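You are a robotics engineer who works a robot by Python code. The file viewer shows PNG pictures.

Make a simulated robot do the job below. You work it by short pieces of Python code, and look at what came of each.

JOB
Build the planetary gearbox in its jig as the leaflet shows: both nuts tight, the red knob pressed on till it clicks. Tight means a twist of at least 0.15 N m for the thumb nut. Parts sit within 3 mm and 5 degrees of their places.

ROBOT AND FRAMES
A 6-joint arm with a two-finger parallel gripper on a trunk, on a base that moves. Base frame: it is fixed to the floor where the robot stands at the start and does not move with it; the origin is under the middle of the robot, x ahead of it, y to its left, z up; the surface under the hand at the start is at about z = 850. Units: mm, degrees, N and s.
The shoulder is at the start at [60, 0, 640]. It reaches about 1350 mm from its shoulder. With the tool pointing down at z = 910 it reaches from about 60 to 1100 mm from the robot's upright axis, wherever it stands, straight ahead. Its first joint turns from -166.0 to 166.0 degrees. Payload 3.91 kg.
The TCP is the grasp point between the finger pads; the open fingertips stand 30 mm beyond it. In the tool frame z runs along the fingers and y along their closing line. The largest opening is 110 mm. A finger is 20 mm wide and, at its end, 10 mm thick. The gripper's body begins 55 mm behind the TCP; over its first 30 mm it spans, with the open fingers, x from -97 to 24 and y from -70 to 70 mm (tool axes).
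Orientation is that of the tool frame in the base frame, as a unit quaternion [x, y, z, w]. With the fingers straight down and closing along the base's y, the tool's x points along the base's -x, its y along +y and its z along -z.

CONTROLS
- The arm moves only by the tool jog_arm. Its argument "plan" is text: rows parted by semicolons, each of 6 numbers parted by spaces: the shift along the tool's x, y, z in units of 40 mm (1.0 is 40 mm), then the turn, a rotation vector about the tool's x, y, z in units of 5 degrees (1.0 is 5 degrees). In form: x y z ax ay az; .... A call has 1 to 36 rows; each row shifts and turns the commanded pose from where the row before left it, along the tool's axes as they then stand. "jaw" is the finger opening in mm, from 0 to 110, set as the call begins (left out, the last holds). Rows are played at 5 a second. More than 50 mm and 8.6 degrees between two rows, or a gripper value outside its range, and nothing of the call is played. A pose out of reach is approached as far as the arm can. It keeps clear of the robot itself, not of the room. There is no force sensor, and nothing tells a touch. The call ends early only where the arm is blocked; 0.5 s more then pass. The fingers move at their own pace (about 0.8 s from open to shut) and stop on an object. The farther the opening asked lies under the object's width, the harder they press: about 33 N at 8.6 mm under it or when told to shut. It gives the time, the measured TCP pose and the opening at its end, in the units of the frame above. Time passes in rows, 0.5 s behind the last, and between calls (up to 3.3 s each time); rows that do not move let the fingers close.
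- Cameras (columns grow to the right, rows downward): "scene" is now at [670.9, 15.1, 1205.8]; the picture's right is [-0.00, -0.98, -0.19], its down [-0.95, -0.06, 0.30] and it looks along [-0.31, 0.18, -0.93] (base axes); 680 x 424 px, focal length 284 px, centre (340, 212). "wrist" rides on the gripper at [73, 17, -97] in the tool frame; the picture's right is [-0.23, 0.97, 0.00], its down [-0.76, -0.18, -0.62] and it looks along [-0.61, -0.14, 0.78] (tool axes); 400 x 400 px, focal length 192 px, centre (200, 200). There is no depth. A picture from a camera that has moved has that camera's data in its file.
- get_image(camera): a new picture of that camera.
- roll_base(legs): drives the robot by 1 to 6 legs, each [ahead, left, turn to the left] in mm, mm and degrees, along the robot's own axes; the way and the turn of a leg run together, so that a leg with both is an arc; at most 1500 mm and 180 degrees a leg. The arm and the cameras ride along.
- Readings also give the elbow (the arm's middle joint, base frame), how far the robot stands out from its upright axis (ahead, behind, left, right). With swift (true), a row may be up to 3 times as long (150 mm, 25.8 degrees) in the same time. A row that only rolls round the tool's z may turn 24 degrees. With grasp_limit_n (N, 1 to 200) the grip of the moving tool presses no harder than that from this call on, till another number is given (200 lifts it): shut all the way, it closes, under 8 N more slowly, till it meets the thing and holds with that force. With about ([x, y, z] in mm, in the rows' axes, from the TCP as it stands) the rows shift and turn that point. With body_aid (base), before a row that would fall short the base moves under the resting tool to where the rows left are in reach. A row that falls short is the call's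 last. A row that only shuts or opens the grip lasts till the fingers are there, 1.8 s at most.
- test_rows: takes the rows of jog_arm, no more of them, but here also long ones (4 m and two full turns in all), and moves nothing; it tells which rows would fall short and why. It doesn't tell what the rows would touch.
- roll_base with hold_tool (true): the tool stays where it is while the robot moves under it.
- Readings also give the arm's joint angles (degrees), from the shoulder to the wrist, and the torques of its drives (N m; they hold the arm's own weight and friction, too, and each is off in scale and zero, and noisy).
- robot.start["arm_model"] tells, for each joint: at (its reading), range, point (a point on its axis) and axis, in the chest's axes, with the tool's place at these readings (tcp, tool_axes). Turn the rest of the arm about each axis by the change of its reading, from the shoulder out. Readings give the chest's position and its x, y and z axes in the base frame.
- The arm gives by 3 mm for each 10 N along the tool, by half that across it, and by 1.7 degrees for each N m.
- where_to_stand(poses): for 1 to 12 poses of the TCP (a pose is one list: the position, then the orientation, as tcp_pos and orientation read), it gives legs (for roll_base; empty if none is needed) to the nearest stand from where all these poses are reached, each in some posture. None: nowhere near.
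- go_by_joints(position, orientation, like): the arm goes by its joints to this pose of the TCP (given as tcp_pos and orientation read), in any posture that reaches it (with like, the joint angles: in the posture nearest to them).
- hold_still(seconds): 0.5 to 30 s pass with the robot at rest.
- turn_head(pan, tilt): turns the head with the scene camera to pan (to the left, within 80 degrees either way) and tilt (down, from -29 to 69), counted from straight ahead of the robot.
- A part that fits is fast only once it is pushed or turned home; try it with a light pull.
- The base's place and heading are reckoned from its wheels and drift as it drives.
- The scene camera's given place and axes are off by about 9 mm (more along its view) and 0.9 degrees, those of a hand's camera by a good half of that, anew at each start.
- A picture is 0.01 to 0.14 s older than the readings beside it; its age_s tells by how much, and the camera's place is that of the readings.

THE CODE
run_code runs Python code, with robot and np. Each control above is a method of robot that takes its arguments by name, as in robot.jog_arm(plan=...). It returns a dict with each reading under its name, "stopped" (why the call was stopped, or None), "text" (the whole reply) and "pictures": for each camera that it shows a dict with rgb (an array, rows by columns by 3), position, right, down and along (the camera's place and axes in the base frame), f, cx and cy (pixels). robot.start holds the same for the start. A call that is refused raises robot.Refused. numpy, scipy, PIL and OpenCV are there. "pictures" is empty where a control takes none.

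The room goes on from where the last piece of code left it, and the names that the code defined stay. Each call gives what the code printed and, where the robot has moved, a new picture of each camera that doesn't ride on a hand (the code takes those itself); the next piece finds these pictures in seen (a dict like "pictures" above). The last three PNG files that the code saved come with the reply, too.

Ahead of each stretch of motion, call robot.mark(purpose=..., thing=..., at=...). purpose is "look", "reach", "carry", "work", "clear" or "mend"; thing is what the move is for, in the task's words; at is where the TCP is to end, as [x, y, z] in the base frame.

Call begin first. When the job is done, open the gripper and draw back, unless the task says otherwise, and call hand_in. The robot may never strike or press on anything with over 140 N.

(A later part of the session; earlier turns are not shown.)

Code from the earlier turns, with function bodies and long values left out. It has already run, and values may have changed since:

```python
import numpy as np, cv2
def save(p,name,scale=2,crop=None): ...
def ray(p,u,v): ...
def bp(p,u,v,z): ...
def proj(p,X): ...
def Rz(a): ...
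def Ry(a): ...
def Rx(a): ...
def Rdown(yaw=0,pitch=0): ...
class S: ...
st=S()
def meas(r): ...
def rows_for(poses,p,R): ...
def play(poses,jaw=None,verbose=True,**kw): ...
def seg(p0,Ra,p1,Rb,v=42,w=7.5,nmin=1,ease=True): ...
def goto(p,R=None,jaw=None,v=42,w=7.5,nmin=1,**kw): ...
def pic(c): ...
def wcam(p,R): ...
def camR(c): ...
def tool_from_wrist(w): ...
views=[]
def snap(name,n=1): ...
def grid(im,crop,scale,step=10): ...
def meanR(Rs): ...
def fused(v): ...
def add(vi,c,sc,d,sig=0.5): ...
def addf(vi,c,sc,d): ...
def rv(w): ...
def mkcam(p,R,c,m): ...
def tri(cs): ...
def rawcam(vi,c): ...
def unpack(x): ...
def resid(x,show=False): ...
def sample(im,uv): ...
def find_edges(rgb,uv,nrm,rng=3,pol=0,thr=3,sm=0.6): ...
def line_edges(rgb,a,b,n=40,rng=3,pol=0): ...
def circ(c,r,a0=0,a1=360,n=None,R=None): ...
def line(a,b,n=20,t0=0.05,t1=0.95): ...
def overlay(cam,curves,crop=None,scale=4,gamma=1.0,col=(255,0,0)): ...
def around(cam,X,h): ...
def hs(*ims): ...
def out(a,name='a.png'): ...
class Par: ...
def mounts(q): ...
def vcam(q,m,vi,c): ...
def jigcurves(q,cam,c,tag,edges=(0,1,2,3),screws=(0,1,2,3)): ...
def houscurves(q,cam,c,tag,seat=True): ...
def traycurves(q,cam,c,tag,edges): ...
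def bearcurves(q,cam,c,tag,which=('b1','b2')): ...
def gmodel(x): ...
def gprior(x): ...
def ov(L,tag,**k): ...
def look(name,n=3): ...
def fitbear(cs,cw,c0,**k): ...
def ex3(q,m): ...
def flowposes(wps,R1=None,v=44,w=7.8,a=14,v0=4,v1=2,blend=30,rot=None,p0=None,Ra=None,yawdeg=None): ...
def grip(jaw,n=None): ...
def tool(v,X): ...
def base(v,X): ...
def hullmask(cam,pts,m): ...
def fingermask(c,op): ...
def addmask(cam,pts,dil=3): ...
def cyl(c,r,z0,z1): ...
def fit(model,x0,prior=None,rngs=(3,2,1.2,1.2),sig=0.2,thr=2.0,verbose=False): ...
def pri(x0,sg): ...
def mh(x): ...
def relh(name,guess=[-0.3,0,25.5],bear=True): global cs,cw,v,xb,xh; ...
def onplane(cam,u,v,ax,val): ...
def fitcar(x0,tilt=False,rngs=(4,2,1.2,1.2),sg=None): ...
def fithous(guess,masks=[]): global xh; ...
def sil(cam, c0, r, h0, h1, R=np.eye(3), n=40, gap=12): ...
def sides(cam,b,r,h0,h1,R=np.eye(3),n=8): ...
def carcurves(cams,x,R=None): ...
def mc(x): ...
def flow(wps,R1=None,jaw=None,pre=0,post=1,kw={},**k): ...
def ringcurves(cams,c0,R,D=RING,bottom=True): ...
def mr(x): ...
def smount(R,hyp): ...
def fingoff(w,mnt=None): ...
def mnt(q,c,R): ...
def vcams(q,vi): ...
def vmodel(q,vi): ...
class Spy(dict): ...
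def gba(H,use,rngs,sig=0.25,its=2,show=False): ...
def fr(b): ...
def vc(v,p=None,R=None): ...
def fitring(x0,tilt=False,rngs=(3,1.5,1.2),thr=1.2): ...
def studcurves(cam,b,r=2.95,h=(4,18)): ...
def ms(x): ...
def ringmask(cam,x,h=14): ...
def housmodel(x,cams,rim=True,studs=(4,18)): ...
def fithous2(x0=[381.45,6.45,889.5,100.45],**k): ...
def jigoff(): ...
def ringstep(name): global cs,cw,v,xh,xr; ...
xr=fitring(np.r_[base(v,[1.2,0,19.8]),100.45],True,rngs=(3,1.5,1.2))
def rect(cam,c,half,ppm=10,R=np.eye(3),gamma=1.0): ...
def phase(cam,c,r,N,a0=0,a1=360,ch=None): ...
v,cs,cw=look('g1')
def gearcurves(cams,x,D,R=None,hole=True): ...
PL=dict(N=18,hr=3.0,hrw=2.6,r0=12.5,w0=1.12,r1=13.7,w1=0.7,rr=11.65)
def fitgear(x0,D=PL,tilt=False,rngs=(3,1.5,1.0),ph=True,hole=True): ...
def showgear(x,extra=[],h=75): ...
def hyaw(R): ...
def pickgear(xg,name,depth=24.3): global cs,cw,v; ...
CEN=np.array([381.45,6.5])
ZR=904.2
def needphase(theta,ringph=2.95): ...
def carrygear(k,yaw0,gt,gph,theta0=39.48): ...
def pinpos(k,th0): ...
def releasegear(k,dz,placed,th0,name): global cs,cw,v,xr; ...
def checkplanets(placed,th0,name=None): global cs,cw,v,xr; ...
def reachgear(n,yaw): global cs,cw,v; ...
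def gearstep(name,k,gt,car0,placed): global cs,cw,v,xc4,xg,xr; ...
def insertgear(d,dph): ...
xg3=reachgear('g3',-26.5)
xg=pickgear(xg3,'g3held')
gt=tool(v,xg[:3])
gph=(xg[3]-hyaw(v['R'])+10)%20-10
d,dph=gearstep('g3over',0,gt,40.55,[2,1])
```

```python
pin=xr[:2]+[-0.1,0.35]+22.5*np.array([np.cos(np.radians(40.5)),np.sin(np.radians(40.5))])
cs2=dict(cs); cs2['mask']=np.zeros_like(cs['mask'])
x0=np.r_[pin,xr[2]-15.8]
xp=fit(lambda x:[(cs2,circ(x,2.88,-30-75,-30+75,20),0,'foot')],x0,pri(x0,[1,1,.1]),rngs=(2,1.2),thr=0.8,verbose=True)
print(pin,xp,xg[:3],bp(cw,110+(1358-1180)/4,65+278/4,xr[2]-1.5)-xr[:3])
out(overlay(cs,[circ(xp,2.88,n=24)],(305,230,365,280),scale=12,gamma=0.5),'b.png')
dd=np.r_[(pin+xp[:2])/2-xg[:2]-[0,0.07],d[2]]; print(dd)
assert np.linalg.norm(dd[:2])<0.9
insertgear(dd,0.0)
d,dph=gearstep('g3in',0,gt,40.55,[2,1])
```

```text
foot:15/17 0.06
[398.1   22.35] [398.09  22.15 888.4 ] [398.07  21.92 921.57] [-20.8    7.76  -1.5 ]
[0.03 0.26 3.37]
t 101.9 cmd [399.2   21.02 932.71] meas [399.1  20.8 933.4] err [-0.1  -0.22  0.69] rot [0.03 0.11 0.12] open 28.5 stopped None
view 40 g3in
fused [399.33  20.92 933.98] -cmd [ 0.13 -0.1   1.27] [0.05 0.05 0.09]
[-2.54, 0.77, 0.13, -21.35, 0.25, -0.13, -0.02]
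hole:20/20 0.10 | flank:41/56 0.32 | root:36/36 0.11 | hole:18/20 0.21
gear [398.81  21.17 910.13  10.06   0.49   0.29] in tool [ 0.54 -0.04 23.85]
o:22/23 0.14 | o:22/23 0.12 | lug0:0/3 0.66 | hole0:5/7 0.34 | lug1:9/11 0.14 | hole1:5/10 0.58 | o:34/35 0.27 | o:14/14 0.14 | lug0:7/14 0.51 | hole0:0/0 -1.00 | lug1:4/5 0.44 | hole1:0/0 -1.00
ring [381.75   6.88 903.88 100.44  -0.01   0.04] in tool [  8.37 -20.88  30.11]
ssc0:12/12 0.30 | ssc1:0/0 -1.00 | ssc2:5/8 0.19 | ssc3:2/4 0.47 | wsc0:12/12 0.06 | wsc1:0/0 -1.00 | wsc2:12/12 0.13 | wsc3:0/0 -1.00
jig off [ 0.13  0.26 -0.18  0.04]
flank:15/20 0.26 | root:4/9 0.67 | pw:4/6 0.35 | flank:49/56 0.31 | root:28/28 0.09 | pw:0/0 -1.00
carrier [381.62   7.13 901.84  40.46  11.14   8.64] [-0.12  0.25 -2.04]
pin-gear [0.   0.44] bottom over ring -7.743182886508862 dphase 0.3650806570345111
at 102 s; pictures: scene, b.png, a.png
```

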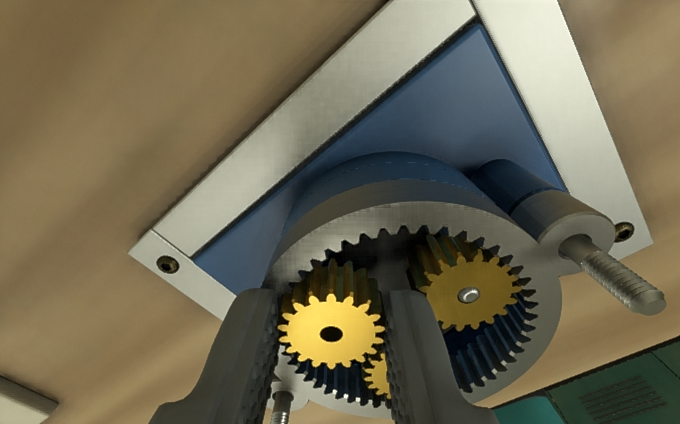

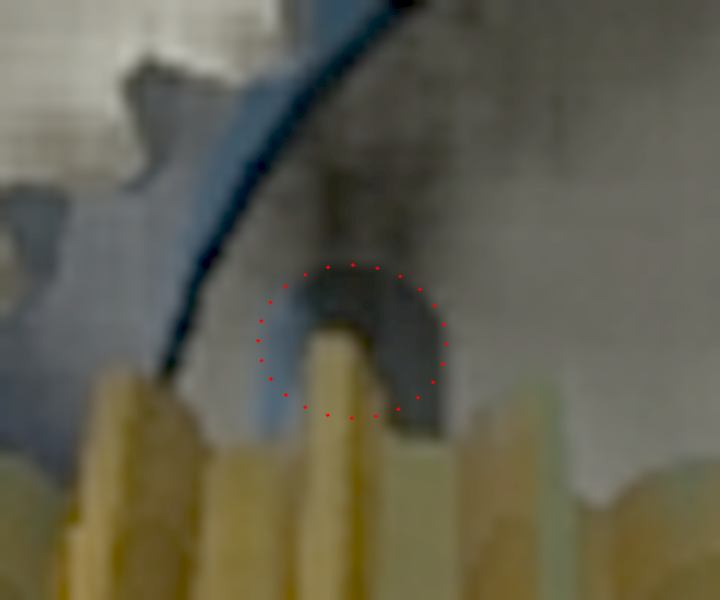

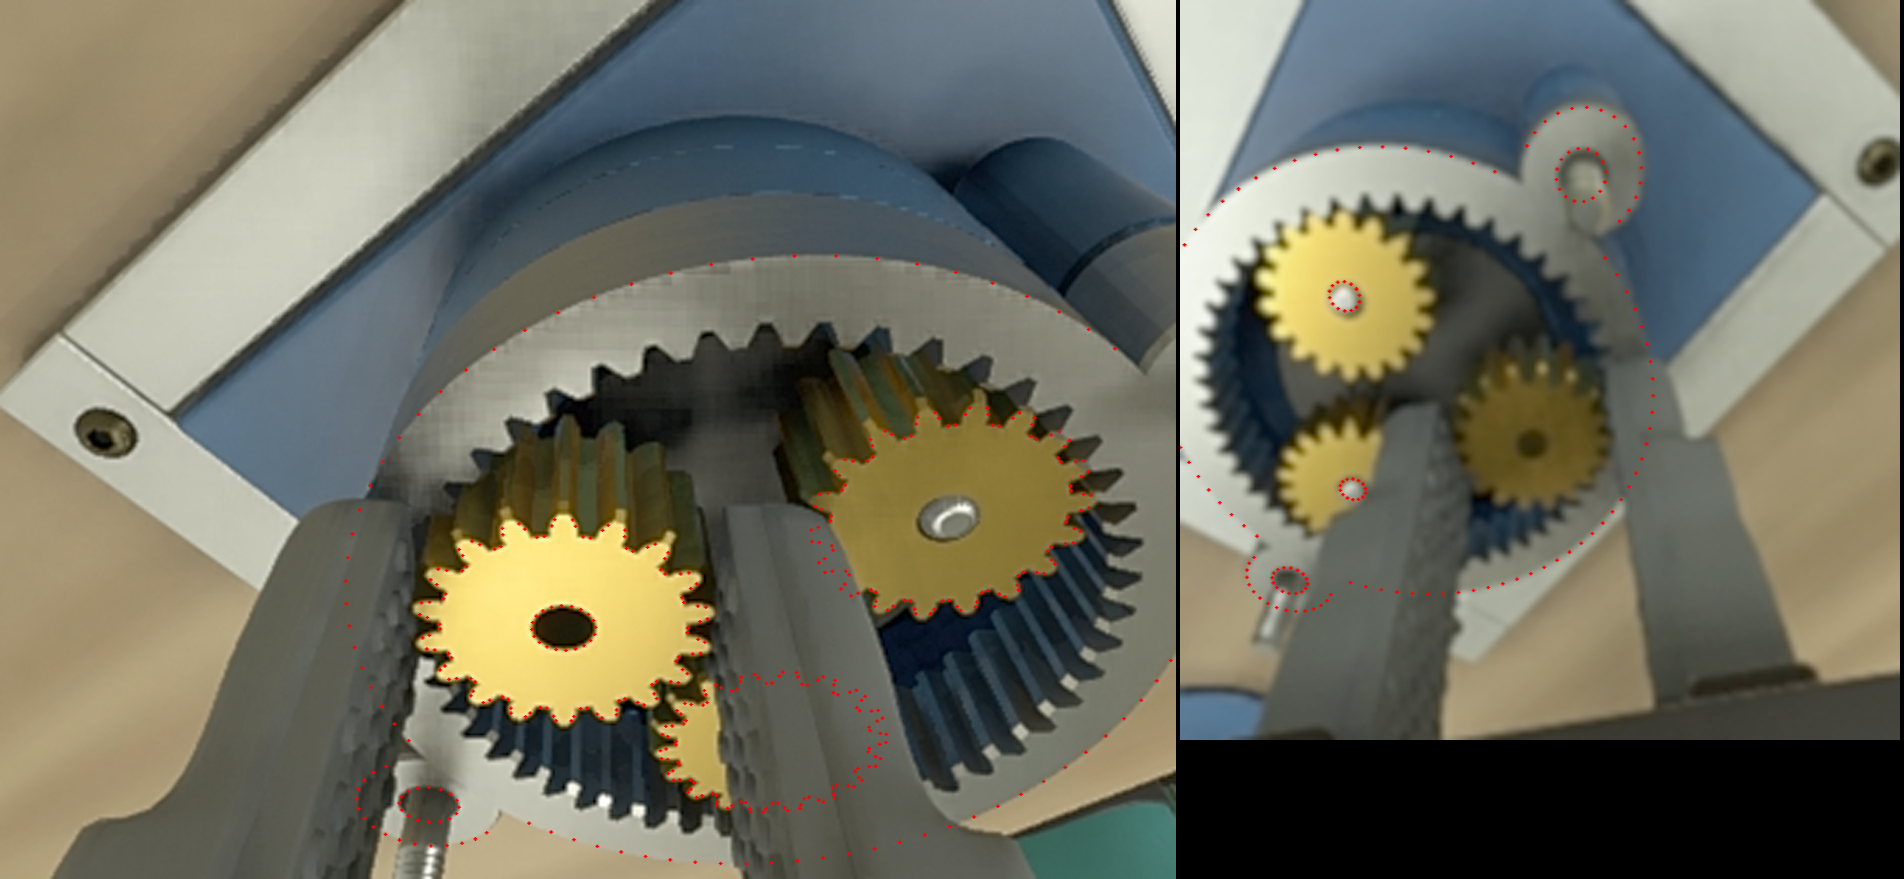

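```python
o=releasegear(0,0,[2,0,1],40.5,'g3rel')
cc=[vc(views[i]) for i in(27,33,32,2,13)]
for i,(s_,w_) in zip((27,33,32,2,13),cc): print(i,proj(s_,[467.5,301.5,874]),proj(s_,[467.5,301.5,908]),[phase(s_,[467.5,301.7,874.2],8.8,N) for N in(12,)])
out(hs(rect(cc[1][0],[467.5,301.5,874.3],16,25,gamma=.8),rect(cc[0][0],[467.5,301.5,874.3],16,25,gamma=.8)),'b.png')
```

```text
t 103.6 cmd [399.2   21.02 967.71] meas [399.3  21.8 969.2] err [0.1  0.78 1.49] rot [-0.    0.    0.12] open 35.4 stopped None
view 41 g3rel
fused [399.79  21.92 969.42] -cmd [0.59 0.9  1.71] [ 0.01 -0.    0.06]
o:24/24 0.05 | o:35/36 0.08 | lug0:7/11 0.42 | hole0:6/7 0.14 | lug1:8/10 0.14 | hole1:8/8 0.29 | o:24/34 0.42 | o:20/23 0.26 | lug0:4/15 0.66 | hole0:0/0 -1.00 | lug1:1/3 0.62 | hole1:0/0 -1.00
ring [382.07   7.12 905.56 100.49  -0.01   0.01] in tool [  8.13 -21.62  63.85]
flank:70/71 0.22 | root:36/36 0.17
gear [386.51 -14.45 904.18  10.57  -0.     0.  ] in tool [ -6.35 -38.21  65.23]
 planet 2 rel [  4.43 -21.57  -1.38] r 22.02 theta 41.62 phase 10.57 need 8.60
flank:65/70 0.28 | root:36/36 0.15
gear [399.49  21.71 904.26   9.95   0.    -0.  ] in tool [ 0.16 -0.35 65.16]
 planet 0 rel [17.41 14.59 -1.3 ] r 22.72 theta 39.96 phase 9.95 need 11.36
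flank:46/46 0.22 | root:22/22 0.19
gear [362.75  14.38 905.    10.42   0.     0.  ] in tool [ 28.52 -24.82  64.42]
 planet 1 rel [-19.32   7.26  -0.56] r 20.64 theta 39.42 phase 10.42 need 12.27
27 [517.98 284.21] [600.76 386.67] [(np.float64(14.70619362088546), np.float64(3.110990000398849))]
33 [187.72 194.7 ] [ 18.32 333.09] [(np.float64(21.572487792103026), np.float64(4.517582595717727))]
32 [218.   163.36] [136.66 226.77] [(np.float64(4.871550090960422), np.float64(3.2588997099758212))]
2 [513.3   88.03] [557.82  93.84] [(np.float64(5.852148016372897), np.float64(4.874127279429309))]
13 [535.5   53.38] [580.    50.56] [(np.float64(6.36643504638018), np.float64(22.472971055165296))]
at 104 s; pictures: scene, a.png, b.png
```

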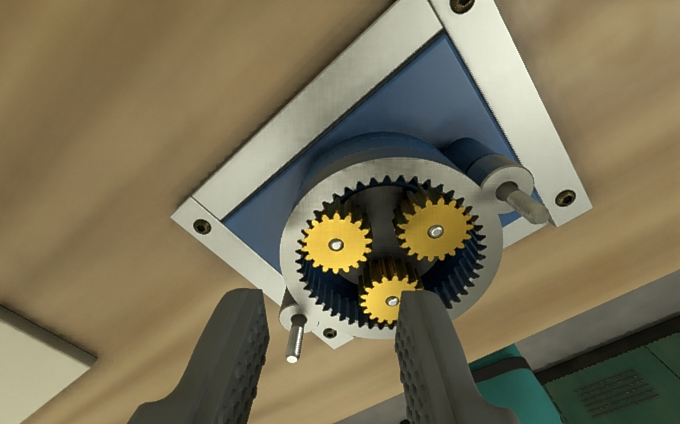

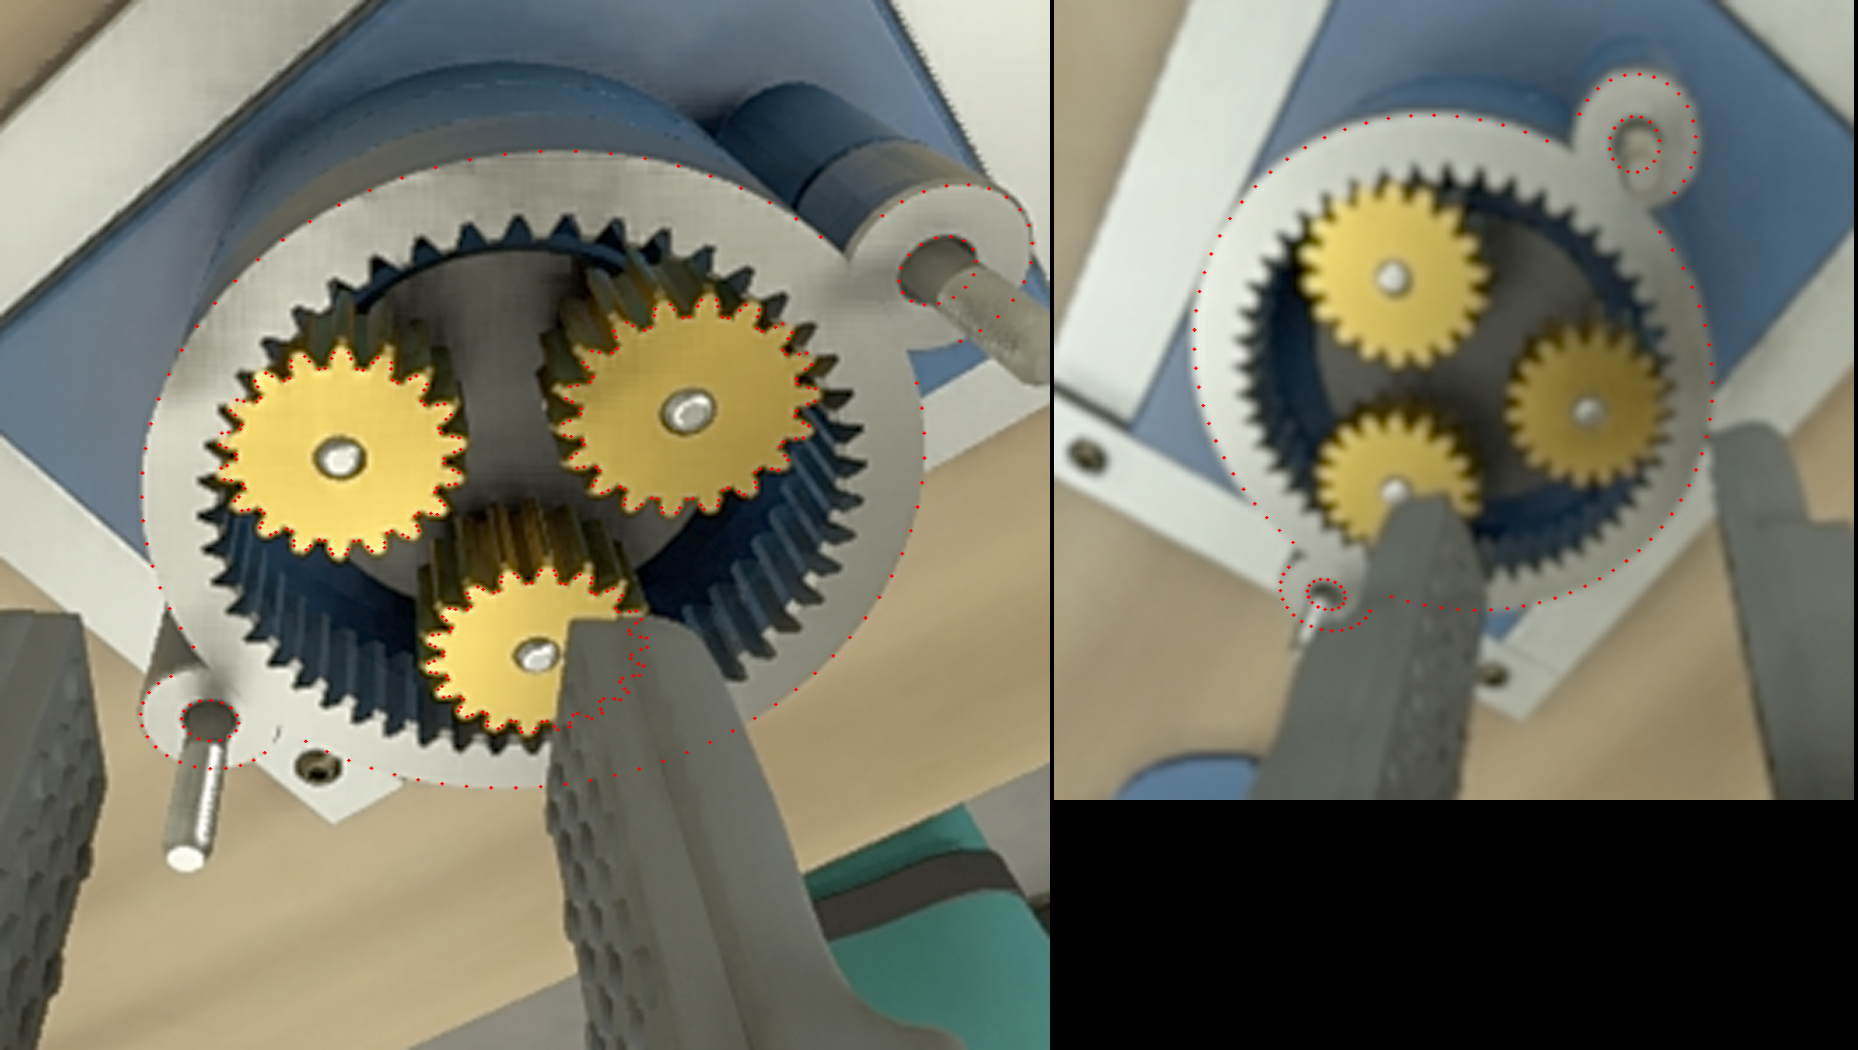

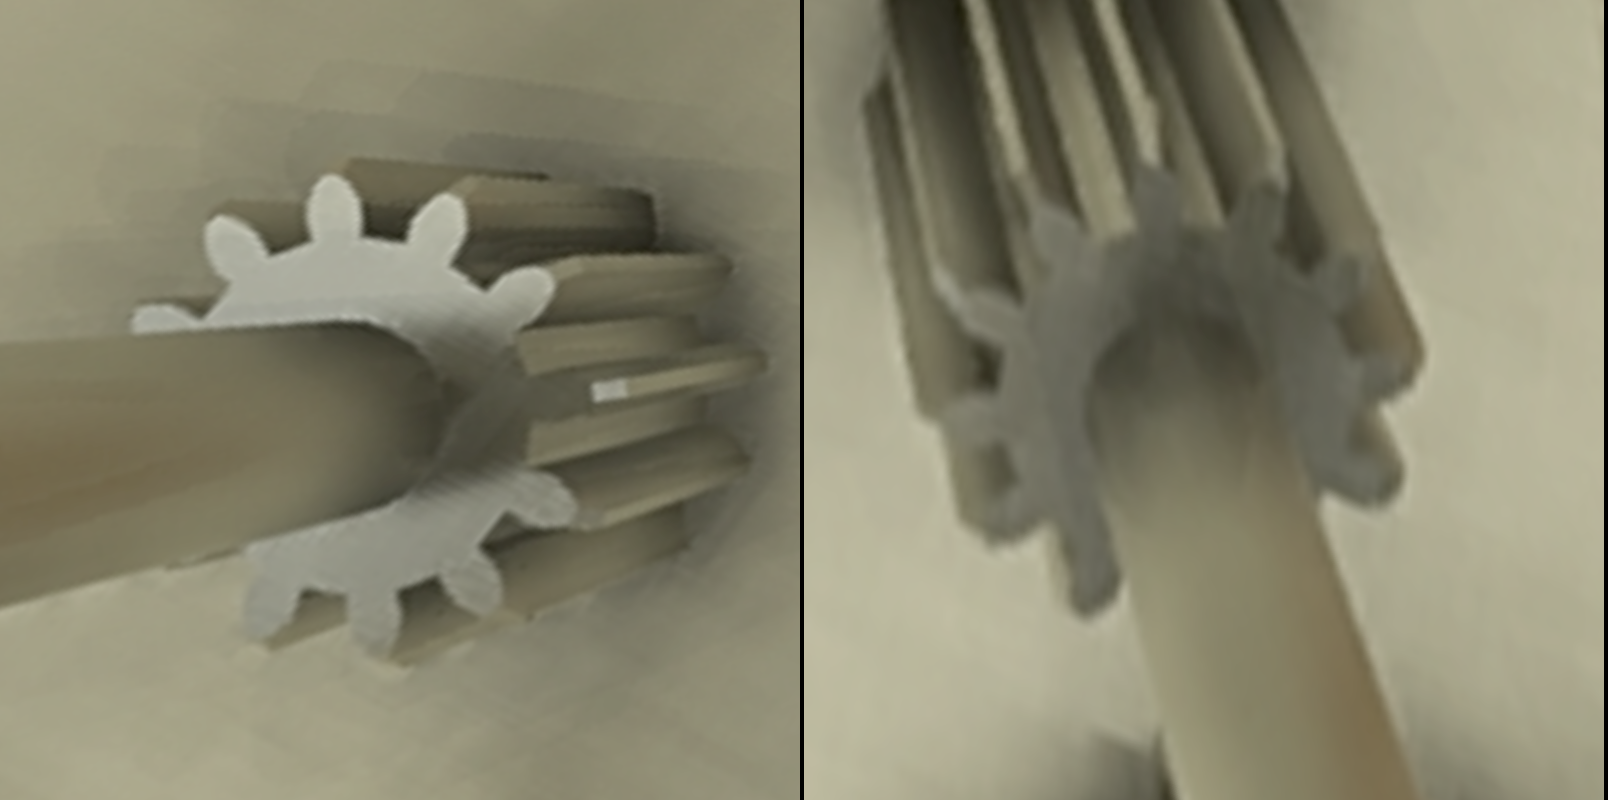

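```python
SUN=dict(N=12,r0=8.0,w0=1.05,r1=9.2,w1=0.62,rr=7.1,hr=4,hrw=4,sr=3.95,L=34)
def suncurves(x,cams=None,R=None,h=(3,31)):
    R=Rz(x[3]) if R is None else R; cams=cams or (cs,cw); c0=np.array(x[:3]); L=[]
    for cam in cams:
        if cam['f']>250:
            d=cam['position']-c0; a=np.arctan2(d[1],d[0])
            for c_,(pts,tan),pol,nm in gearcurves((cam,),x,SUN,R,False):
                e=pts-c0; lat=np.abs(-np.sin(a)*e[:,0]+np.cos(a)*e[:,1]); fw=np.cos(a)*e[:,0]+np.sin(a)*e[:,1]
                L.append((cam,(pts,tan),0,nm))
        L+=[(cam,cu,0,'!shaft') for cu in sides(cam,c0,SUN['sr'],h[0],h[1],R,n=16)]
    return L
def fitsun(x0,tilt=False,rngs=(4,2,1.2,1.0),h=(3,31)):
    x0=np.r_[x0[:4],0,0]; keep=cs['mask'].copy()
    addmask(cs,cyl(x0,4.3,x0[2]+3,x0[2]+34))
    mk=lambda x:suncurves(x,R=rv([x[4],x[5],0])@Rz(x[3]),h=h)
    x=fit(mk,x0,pri(x0,[5,5,5,5]+[2 if tilt else .02]*2),rngs=rngs,verbose=True,thr=1.2); cs['mask']=keep
    fitsun.L=mk(x); print('sun',x,'in tool',tool(v,x[:3])); return x
def showL(L,c0,h=(110,50),name='a.png',g=.75): out(hs(overlay(cs,[l[1] for l in L if l[0] is cs],around(cs,c0,h[0]),scale=900/(2*h[0]),gamma=g),overlay(cw,[l[1] for l in L if l[0] is cw],around(cw,c0,h[1]),scale=800/(2*h[1]),gamma=g)),name)
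tp=np.array([467.2,302.6,945.])
robot.mark(purpose='reach',thing='sun gear',at=[467.2,302.6,912])
flow([[st.p[0]+3,st.p[1]+15,980],[tp[0],tp[1],980],tp],Rdown(-25),jaw=24,blend=[12,30],v0=8)
v,cs,cw=look('sun')
xs=fitsun([467.1,302.9,874.3,5.5],tilt=True); showL(fitsun.L,xs[:3]+[0,0,15])
```

```text
t 106.8 cmd [467.2 302.6 945. ] meas [467.2 301.9 946.2] err [-0.  -0.7  1.2] rot [-0.05 -0.22 -0.07] open 23.8 stopped None
view 42 sun
fused [467.39 302.12 946.22] -cmd [ 0.19 -0.48  1.22] [ 0.03 -0.18  0.05]
flank:35/38 0.29 | root:17/17 0.07 | !shaft:13/16 0.35 | !shaft:16/16 0.26 | !shaft:11/15 0.41 | !shaft:14/16 0.28
sun [467.52 302.41 874.51   5.69  -0.27  -0.55] in tool [ 0.19  0.19 71.72]
at 107 s; pictures: scene, a.png
```

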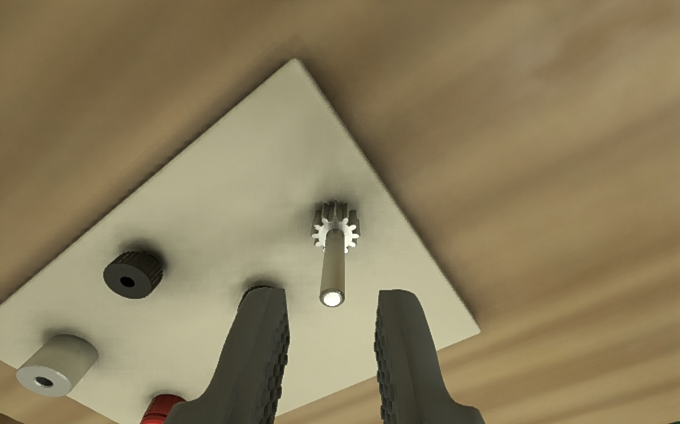

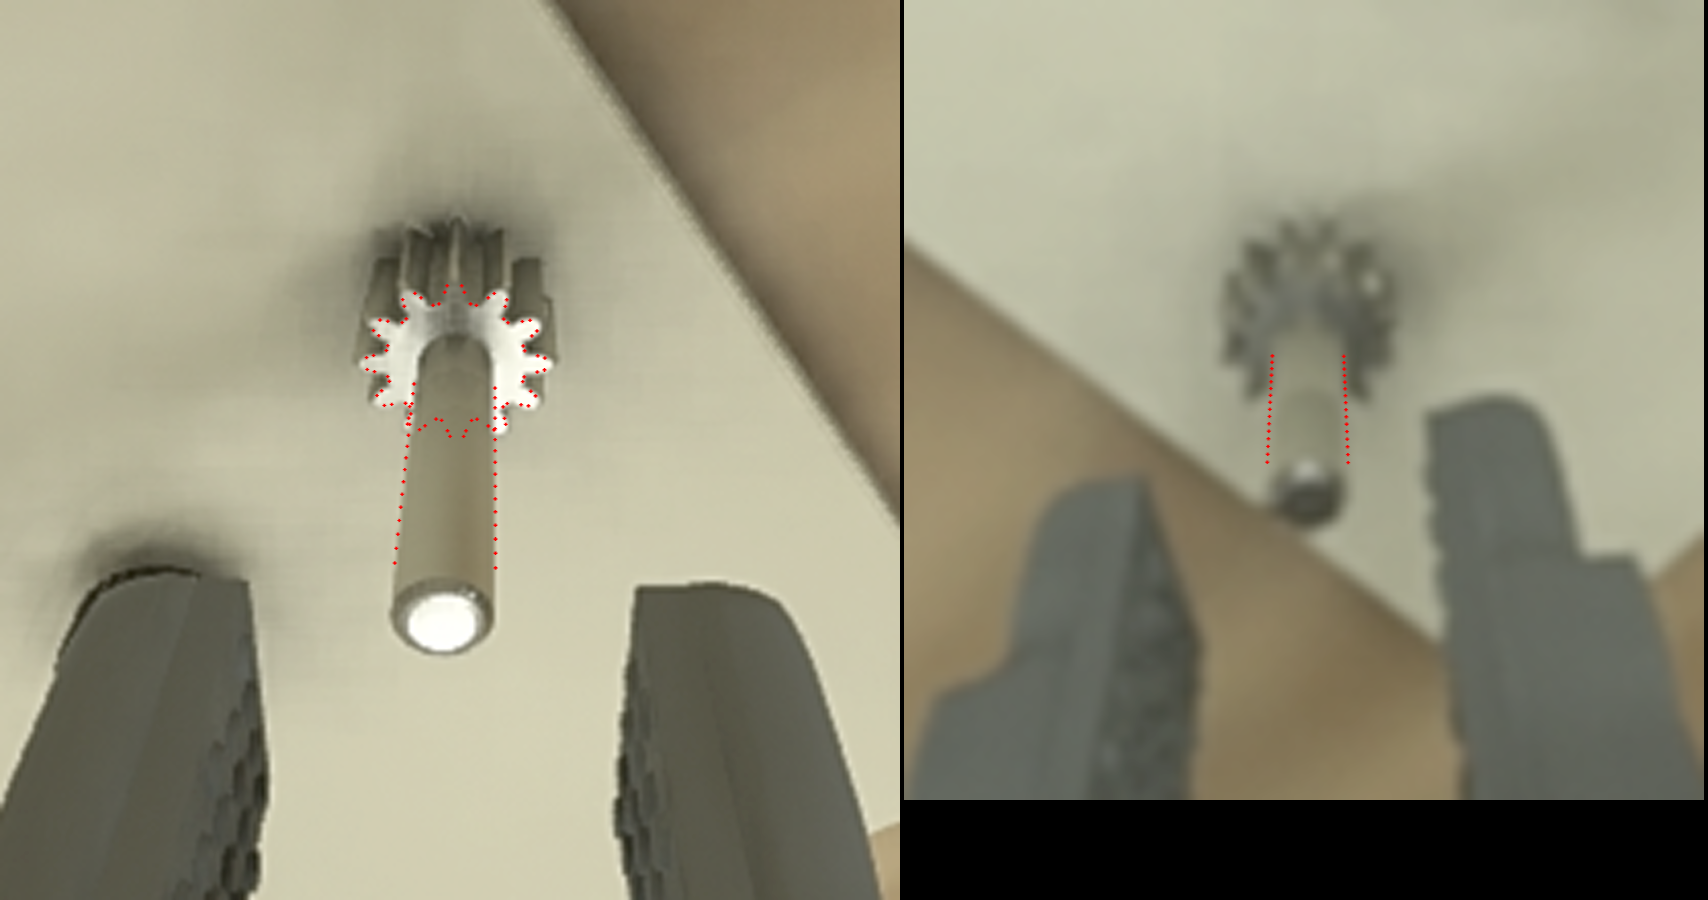

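```python
SUN['sr']=3.85
tp=st.p+(xs[:3]-v['p'])+[0,0,44]
robot.mark(purpose='reach',thing='sun gear',at=tp.tolist())
flow([tp],v=12,a=6,post=1)
grip(0,28)
v,cs,cw=look('sunheld')
xs=fitsun(np.r_[base(v,[0.2,0,44]),5.7],tilt=True,rngs=(3,2,1.2,1),h=(3,30)); showL(fitsun.L,xs[:3]+[0,0,15])
stool=tool(v,xs[:3]); sph=xs[3]-hyaw(v['R']); print(stool,sph)
```

```text
t 107.9 cmd [467.33 302.89 917.28] meas [467.7 303.8 917.2] err [ 0.37  0.91 -0.08] rot [-0.05 -0.22 -0.07] open 23.8 stopped None
t 109.0 cmd [467.33 302.89 917.28] meas [466.8 303.7 920.4] err [-0.53  0.81  3.12] rot [-0.14 -0.09  0.04] open 6.3 stopped None
view 43 sunheld
fused [466.82 303.46 919.16] -cmd [-0.5   0.57  1.88] [-0.06 -0.04  0.08]
flank:23/26 0.20 | root:11/13 0.08 | !shaft:11/14 0.35 | !shaft:14/16 0.29 | !shaft:11/16 0.14 | !shaft:0/0 -1.00
sun [467.73 302.98 876.22   5.65   0.8    0.22] in tool [-0.98 -0.02 42.94]
[-0.98 -0.02 42.94] 30.575035152923437
at 109 s; pictures: scene, a.png
```

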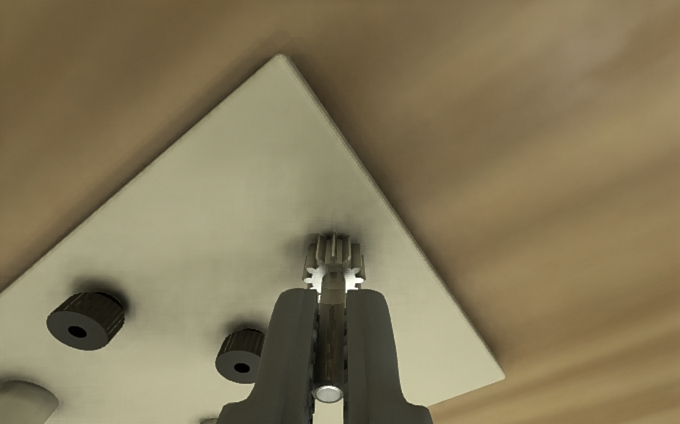

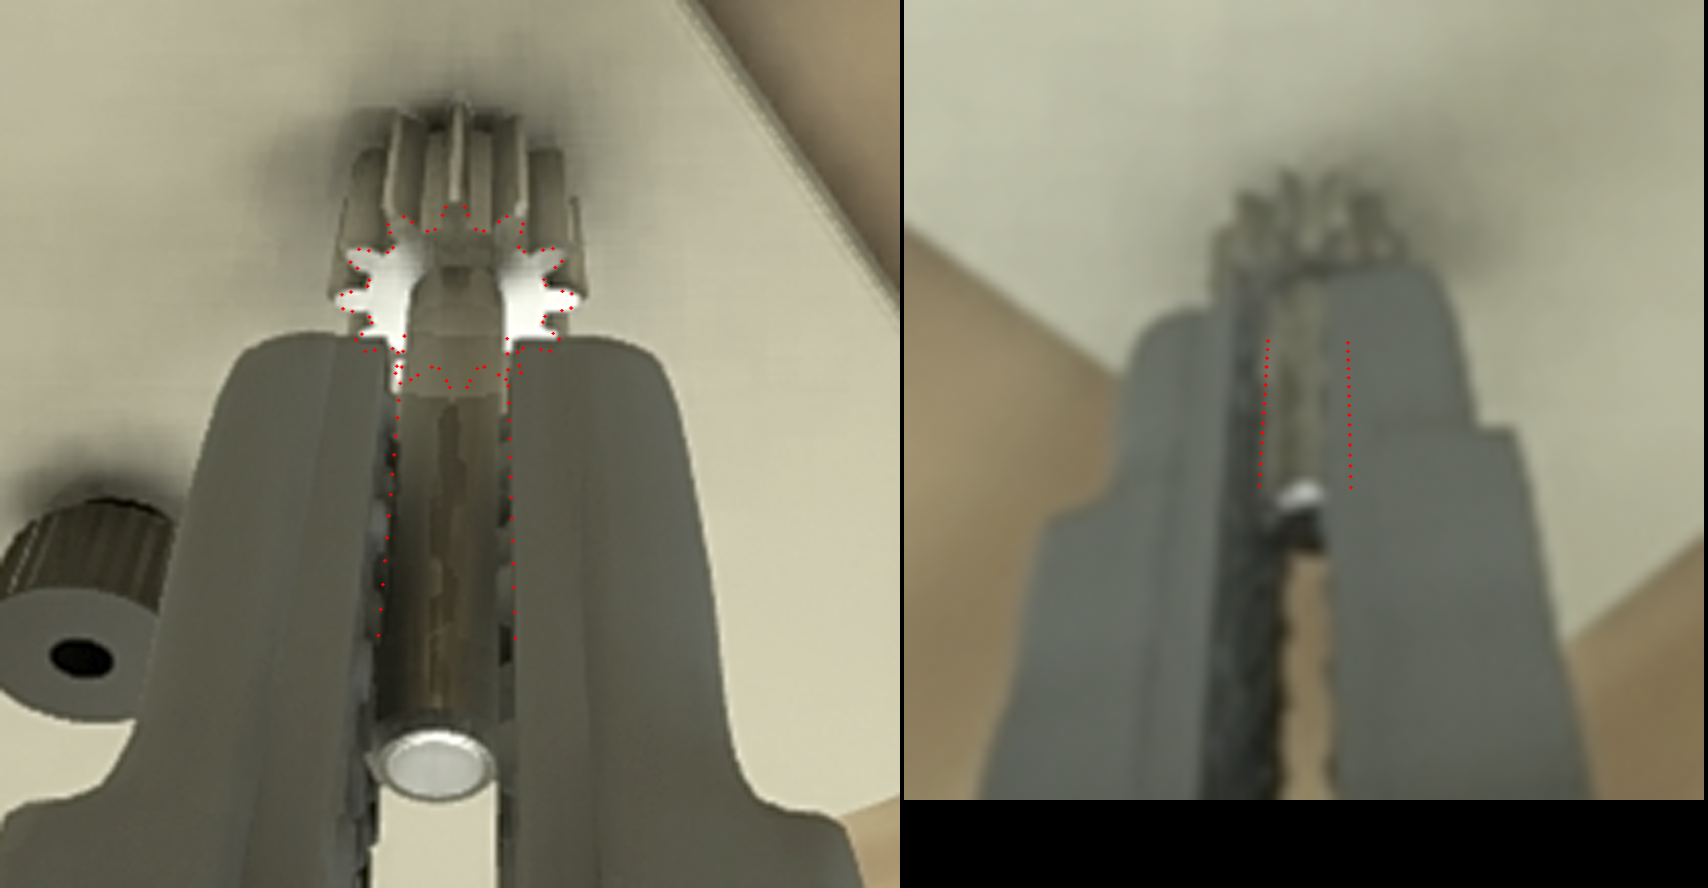

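```python
v=views[42]; cs,cw=vc(v)
xt=fit(lambda x:[(cs,circ(x[:3],x[3],n=24),0,'!t'),(cw,circ(x[:3]-[0,0,1],3.8,-25-80,-25+80,12),0,'!tw')],[467.4,302.5,908.5,2.7],pri([467.4,302.5,908.5,2.7],[.3,.3,3,1]),rngs=(3,1.5,1),verbose=True); print(xt)
xs0=fitsun([467.4,302.5,874.4,5.7]); SUN['L']=xt[2]-xs0[2]; SUN['tr']=xt[3]; print(SUN['L'])
_sc=suncurves
def suncurves(x,cams=None,R=None,h=(3,31)):
    R=Rz(x[3]) if R is None else R
    L=[l for l in _sc(x,(cs,),R,h)]
    return L+[(cs,circ(np.array(x[:3])+R[:,2]*SUN['L'],SUN['tr'],n=24,R=R),0,'!top')]
v=views[43]; cs,cw=vc(v)
xs=fitsun(np.r_[base(v,[0.0,0,44]),5.7],rngs=(3,2,1.2,1),h=(3,12)); showL(fitsun.L+[(cw,circ(xs[:3]+[0,0,SUN['L']-1],3.85,n=24))],xs[:3]+[0,0,15])
stool=tool(v,xs[:3]); sph=xs[3]-hyaw(v['R']); print(stool,sph)
```

```text
!t:19/23 0.20 | !tw:11/11 0.17
[467.36 302.24 910.25   2.71]
flank:35/38 0.23 | root:18/18 0.05 | !shaft:15/16 0.14 | !shaft:16/16 0.08 | !shaft:12/15 0.23 | !shaft:14/16 0.26
sun [467.77 302.27 875.02   5.72   0.    -0.  ] in tool [-0.09  0.17 71.21]
35.23806057576746
flank:23/26 0.17 | root:13/13 0.25 | !shaft:14/15 0.35 | !shaft:10/14 0.22 | !top:17/22 0.17
sun [467.81 302.88 876.34   6.22   0.    -0.  ] in tool [-1.1  -0.09 42.82]
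[-1.1  -0.09 42.82] 31.139078500424972
at 109 s; pictures: a.png
```

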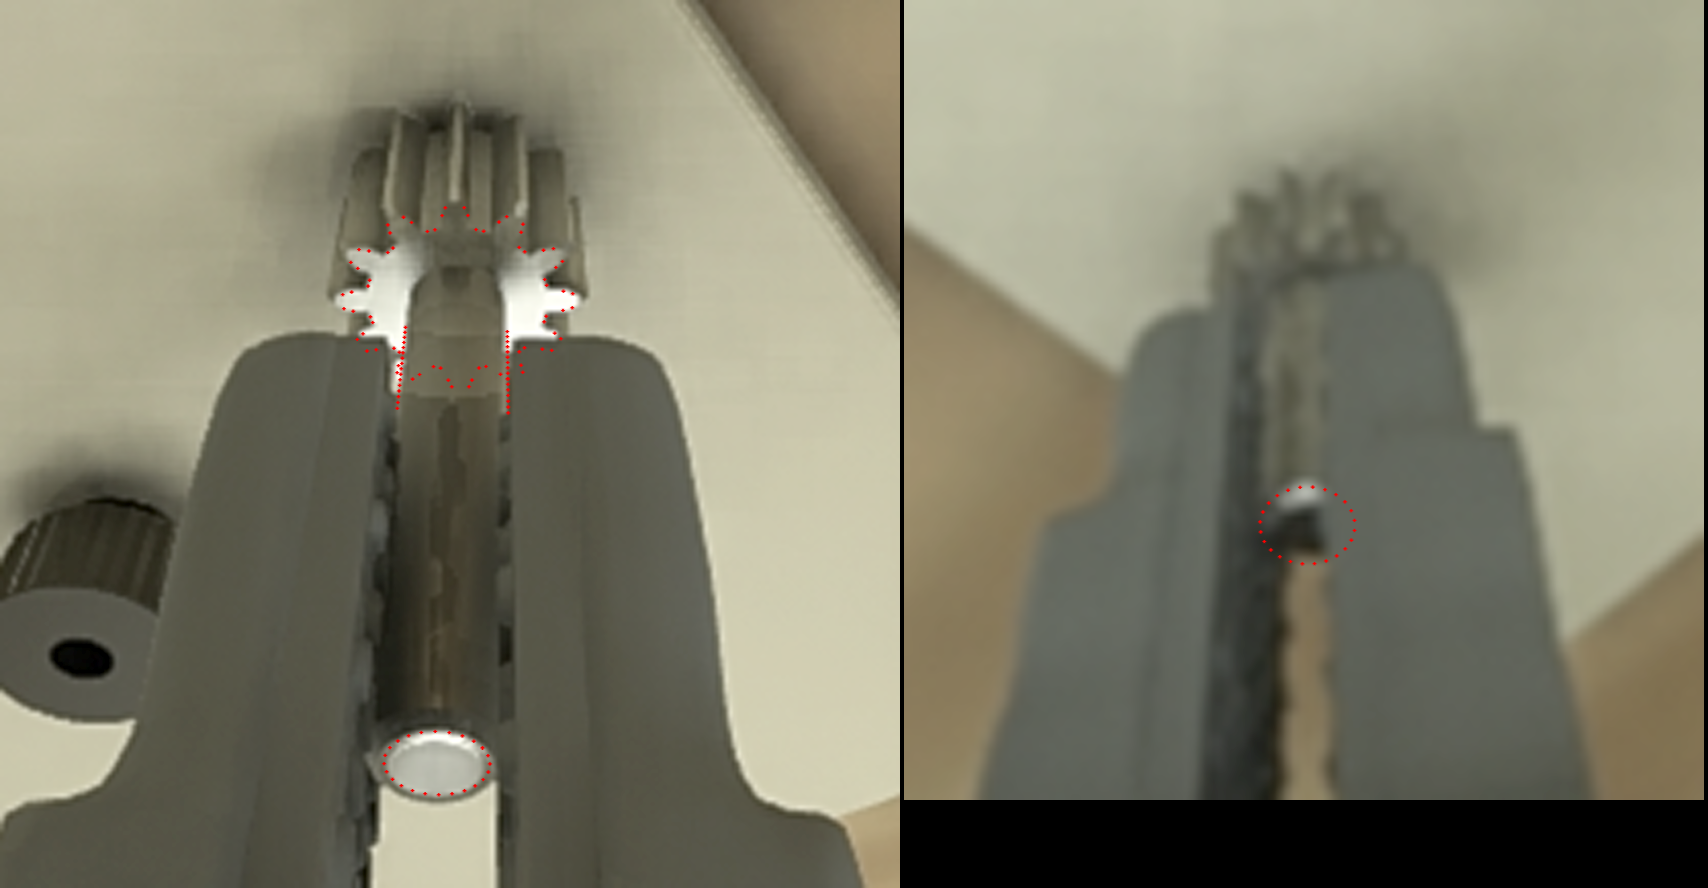

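```python
SUN['L']=35.9
def suncurves(x,cams=None,R=None,h=(3,31)):
    R=Rz(x[3]) if R is None else R; yw=hyaw(v['R'])-x[3]; c0=np.array(x[:3])
    return _sc(x,(cs,),R,h)+[(cs,circ(c0+R[:,2]*SUN['L'],SUN['tr'],n=24,R=R),0,'!top'),(cw,circ(c0+R[:,2]*(SUN['L']-1),3.8,yw-45,yw+10,12,R),0,'!tw')]
xs=fitsun(np.r_[base(v,[-0.2,0,43.8]),5.7],rngs=(2,1.2,1),h=(3,12))
stool=tool(v,xs[:3]); sph=xs[3]-hyaw(v['R']); print(stool,sph)
assert abs(stool[0])<1.2
R1=Rdown(10.57-30.7-0.1); off=R1@stool
tp=np.array([381.6-off[0],6.3-off[1],902.4+3+14+stool[2]-0.8])
robot.mark(purpose='carry',thing='sun gear',at=[tp[0],tp[1],946])
flow([[st.p[0],st.p[1],990],[tp[0],tp[1],997],tp],R1,blend=[45,22],a=10,v0=3,rot=(50,30),post=2)
def sunstep(name):
    global v,cs,cw,xs,xr,xp
    v,cs,cw=look(name); print(st.last['joint torques'])
    xs=fitsun(np.r_[base(v,stool),hyaw(v['R'])+sph],rngs=(2,1.2,1),h=(3,12))
    for c in(cs,cw):
        addmask(c,cyl(xs,10.6,xs[2],xs[2]-14)); addmask(c,cyl(xs,4,xs[2],xs[2]+36))
        for b in([372.37,55.46],[390.45,-42.63]): addmask(c,cyl(b,3.3,ZR+2,924))
    xr=fitring(np.r_[CEN,ZR,100.5],False,rngs=(5,3,1.5,1.2)); jigoff()
    def mk(x):
        L=[]
        for j in range(3):
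            c0=x[:3]+Rz(x[3]+120*j)@[22.5,0,0]; L+=gearcurves((cs,),np.r_[c0,x[4+j]],PL,hole=False); L.append((cw,circ(c0,2.5,n=14),0,'pw'))
        return L
    x0=np.r_[xr[:3]+[-0.1,0.35,-1.8],40.5,10.0,10.3,11.0]
    xp=fit(mk,x0,pri(x0,[.3,.3,.2,1,1,1,1]),rngs=(2,1.2,1),verbose=True,thr=1.2); print('planets',xp,xp[:3]-xr[:3])
    need=xp[3]-1.5*((xp[4:]-10-xp[3]+10)%20-10); print('need',need%30,'sun',xs[3]%30,'centre-sun',xp[:2]-xs[:2],'bottom over planets',xs[2]-14-xp[2])
    showL(fitsun.L+mk(xp),xp[:3],h=(130,60))
sunstep('sunover')
```

```text
flank:17/26 0.36 | root:12/13 0.13 | !shaft:13/16 0.14 | !shaft:10/14 0.17 | !top:9/13 0.42 | !tw:9/12 0.31
sun [467.25 303.13 875.74   6.52  -0.    -0.02] in tool [-0.48 -0.09 43.42]
[-0.48 -0.09 43.42] 31.445707500433002
t 112.7 cmd [381.18   6.55 962.02] meas [379.9   5.6 963.6] err [-1.28 -0.95  1.58] rot [ 0.02  0.11 -0.16] open 6.3 stopped None
view 44 sunover
fused [380.76   6.4  963.08] -cmd [-0.42 -0.15  1.05] [ 0.05  0.09 -0.12]
[-2.61, 2.54, -0.46, -21.63, 0.27, -0.17, -0.07]
flank:18/26 0.30 | root:12/13 0.19 | !shaft:9/16 0.46 | !shaft:13/14 0.36 | !top:16/17 0.13 | !tw:12/12 0.08
sun [381.32   6.22 919.75  10.07  -0.    -0.01] in tool [-0.66  0.02 43.32]
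o:17/17 0.15 | o:34/36 0.19 | lug0:11/11 0.26 | hole0:8/8 0.13 | lug1:9/10 0.18 | hole1:7/8 0.20 | o:33/35 0.29 | o:16/16 0.13 | lug0:5/12 0.59 | hole0:0/0 -1.00 | lug1:4/6 0.28 | hole1:0/0 -1.00
ring [381.23   6.74 904.08 100.46  -0.01   0.  ] in tool [-0.44  0.47 59.  ]
ssc0:12/12 0.23 | ssc1:0/0 -1.00 | ssc2:12/12 0.13 | ssc3:0/0 -1.00 | wsc0:12/12 0.12 | wsc1:0/0 -1.00 | wsc2:12/12 0.22 | wsc3:7/7 0.03
jig off [-0.26  0.4  -0.09  0.01]
flank:41/68 0.38 | root:35/36 0.18 | pw:7/10 0.44 | flank:0/0 -1.00 | root:0/0 -1.00 | pw:5/14 0.53 | flank:48/64 0.25 | root:34/35 0.12 | pw:0/0 -1.00
planets [381.14   7.16 902.05  40.35   9.93  10.3   10.66] [-0.09  0.42 -2.03]
need [10.98 10.43  9.9 ] sun 10.068056761939078 centre-sun [-0.17  0.94] bottom over planets 3.7028734158263887
at 113 s; pictures: scene, a.png
```

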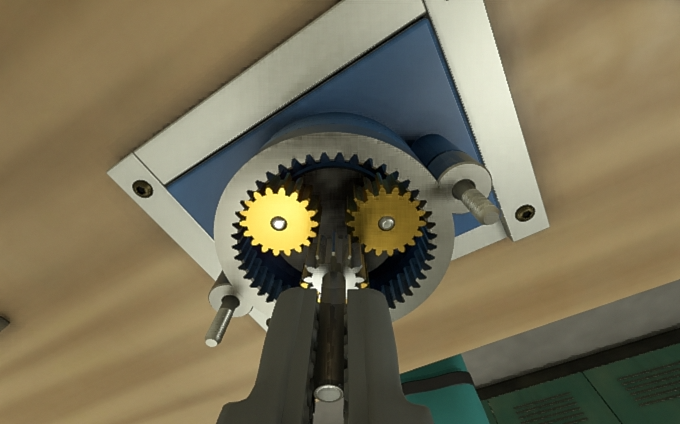

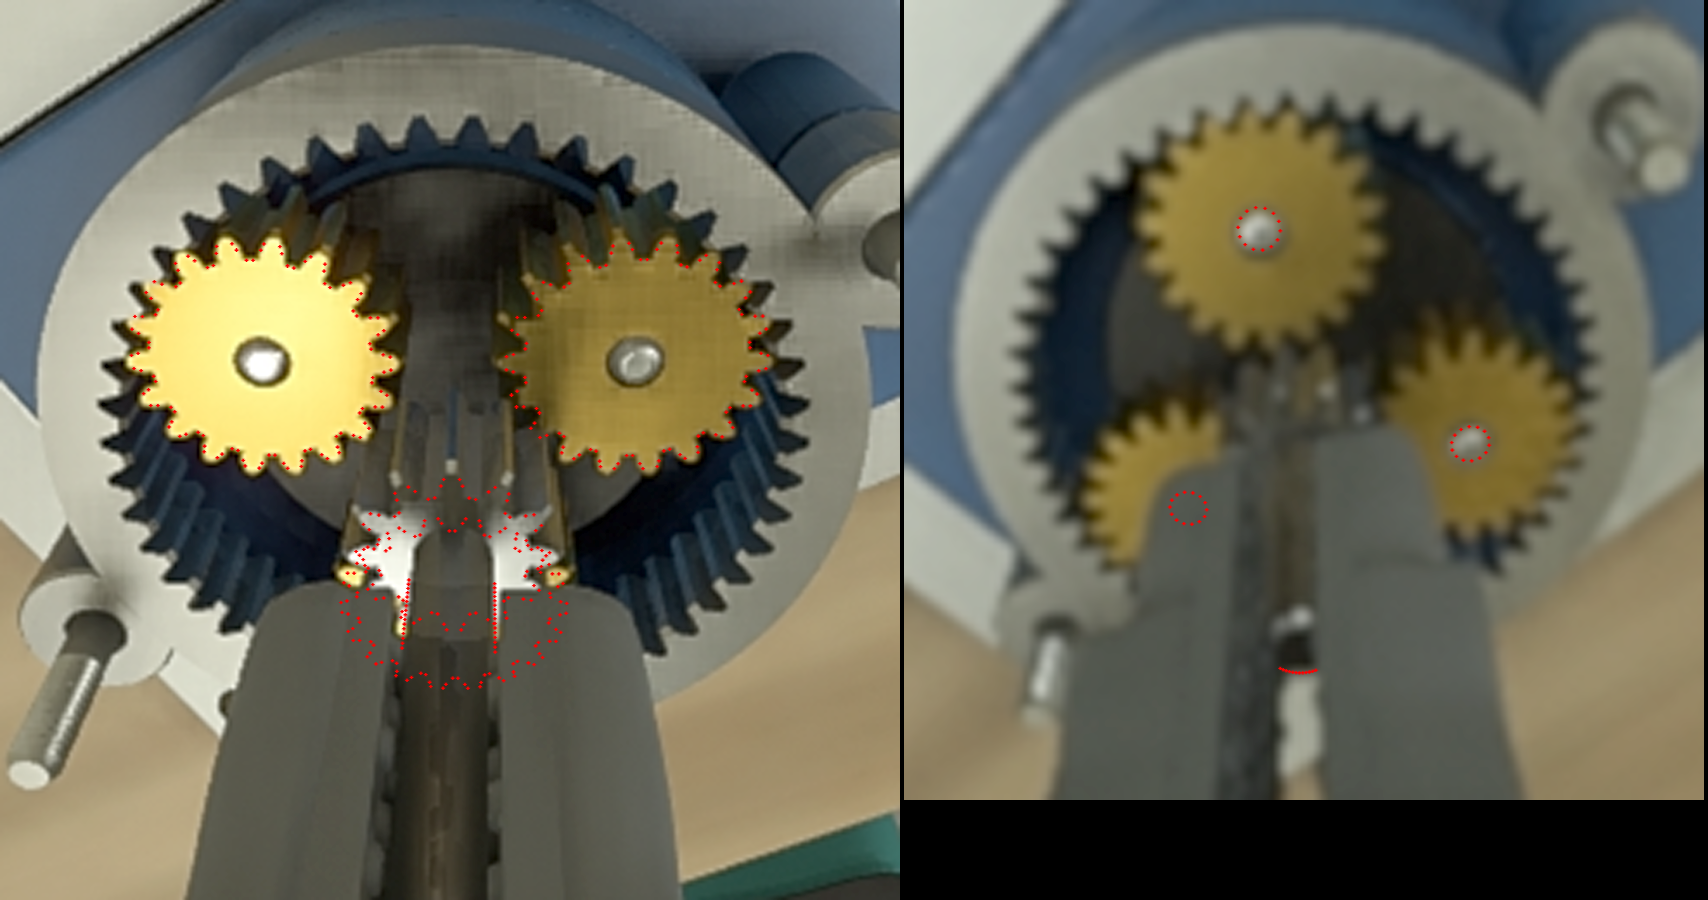

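```python
p0=st.p.copy(); dd=np.array([-0.05,0.75,0]); Rn=Rz(0.1)@st.R
play([(p0+dd-[0,0,z],Rn) for z in(1,2.5,3.7,5,6.5,8,8)])
sunstep('sunin')
```

```text
t 114.2 cmd [381.13   7.3  954.02] meas [379.7   7.  954. ] err [-1.43 -0.3  -0.02] rot [ 0.02  0.11 -0.26] open 6.3 stopped None
view 45 sunin
fused [380.91   7.13 954.68] -cmd [-0.22 -0.17  0.65] [ 0.04  0.16 -0.2 ]
[-1.88, 1.85, -0.4, -22.02, 0.21, -0.22, -0.12]
flank:19/27 0.35 | root:12/14 0.22 | !shaft:13/16 0.27 | !shaft:3/16 0.55 | !top:14/18 0.09 | !tw:10/12 0.26
sun [381.39   6.91 911.32  11.    -0.    -0.01] in tool [-0.66 -0.03 43.35]
o:17/18 0.09 | o:34/36 0.16 | lug0:11/12 0.29 | hole0:10/10 0.15 | lug1:7/8 0.15 | hole1:4/9 0.50 | o:34/35 0.26 | o:11/16 0.26 | lug0:8/12 0.42 | hole0:0/0 -1.00 | lug1:3/6 0.44 | hole1:0/0 -1.00
ring [381.16   6.36 903.71 100.48  -0.02   0.  ] in tool [-0.65 -0.62 50.96]
ssc0:9/12 0.19 | ssc1:0/0 -1.00 | ssc2:11/11 0.17 | ssc3:0/0 -1.00 | wsc0:12/12 0.15 | wsc1:0/0 -1.00 | wsc2:12/12 0.15 | wsc3:7/7 0.11
jig off [-0.37 -0.02 -0.48  0.03]
flank:34/59 0.41 | root:31/32 0.20 | pw:7/9 0.16 | flank:0/0 -1.00 | root:0/0 -1.00 | pw:4/13 0.70 | flank:53/61 0.28 | root:31/32 0.06 | pw:0/0 -1.00
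planets [381.39   6.78 901.76  40.28  10.38  10.3   10.07] [ 0.23  0.41 -1.95]
need [10.15 10.26 10.6 ] sun 10.995506098896 centre-sun [-0.   -0.13] bottom over planets -4.442426939632242
at 114 s; pictures: scene, a.png
```

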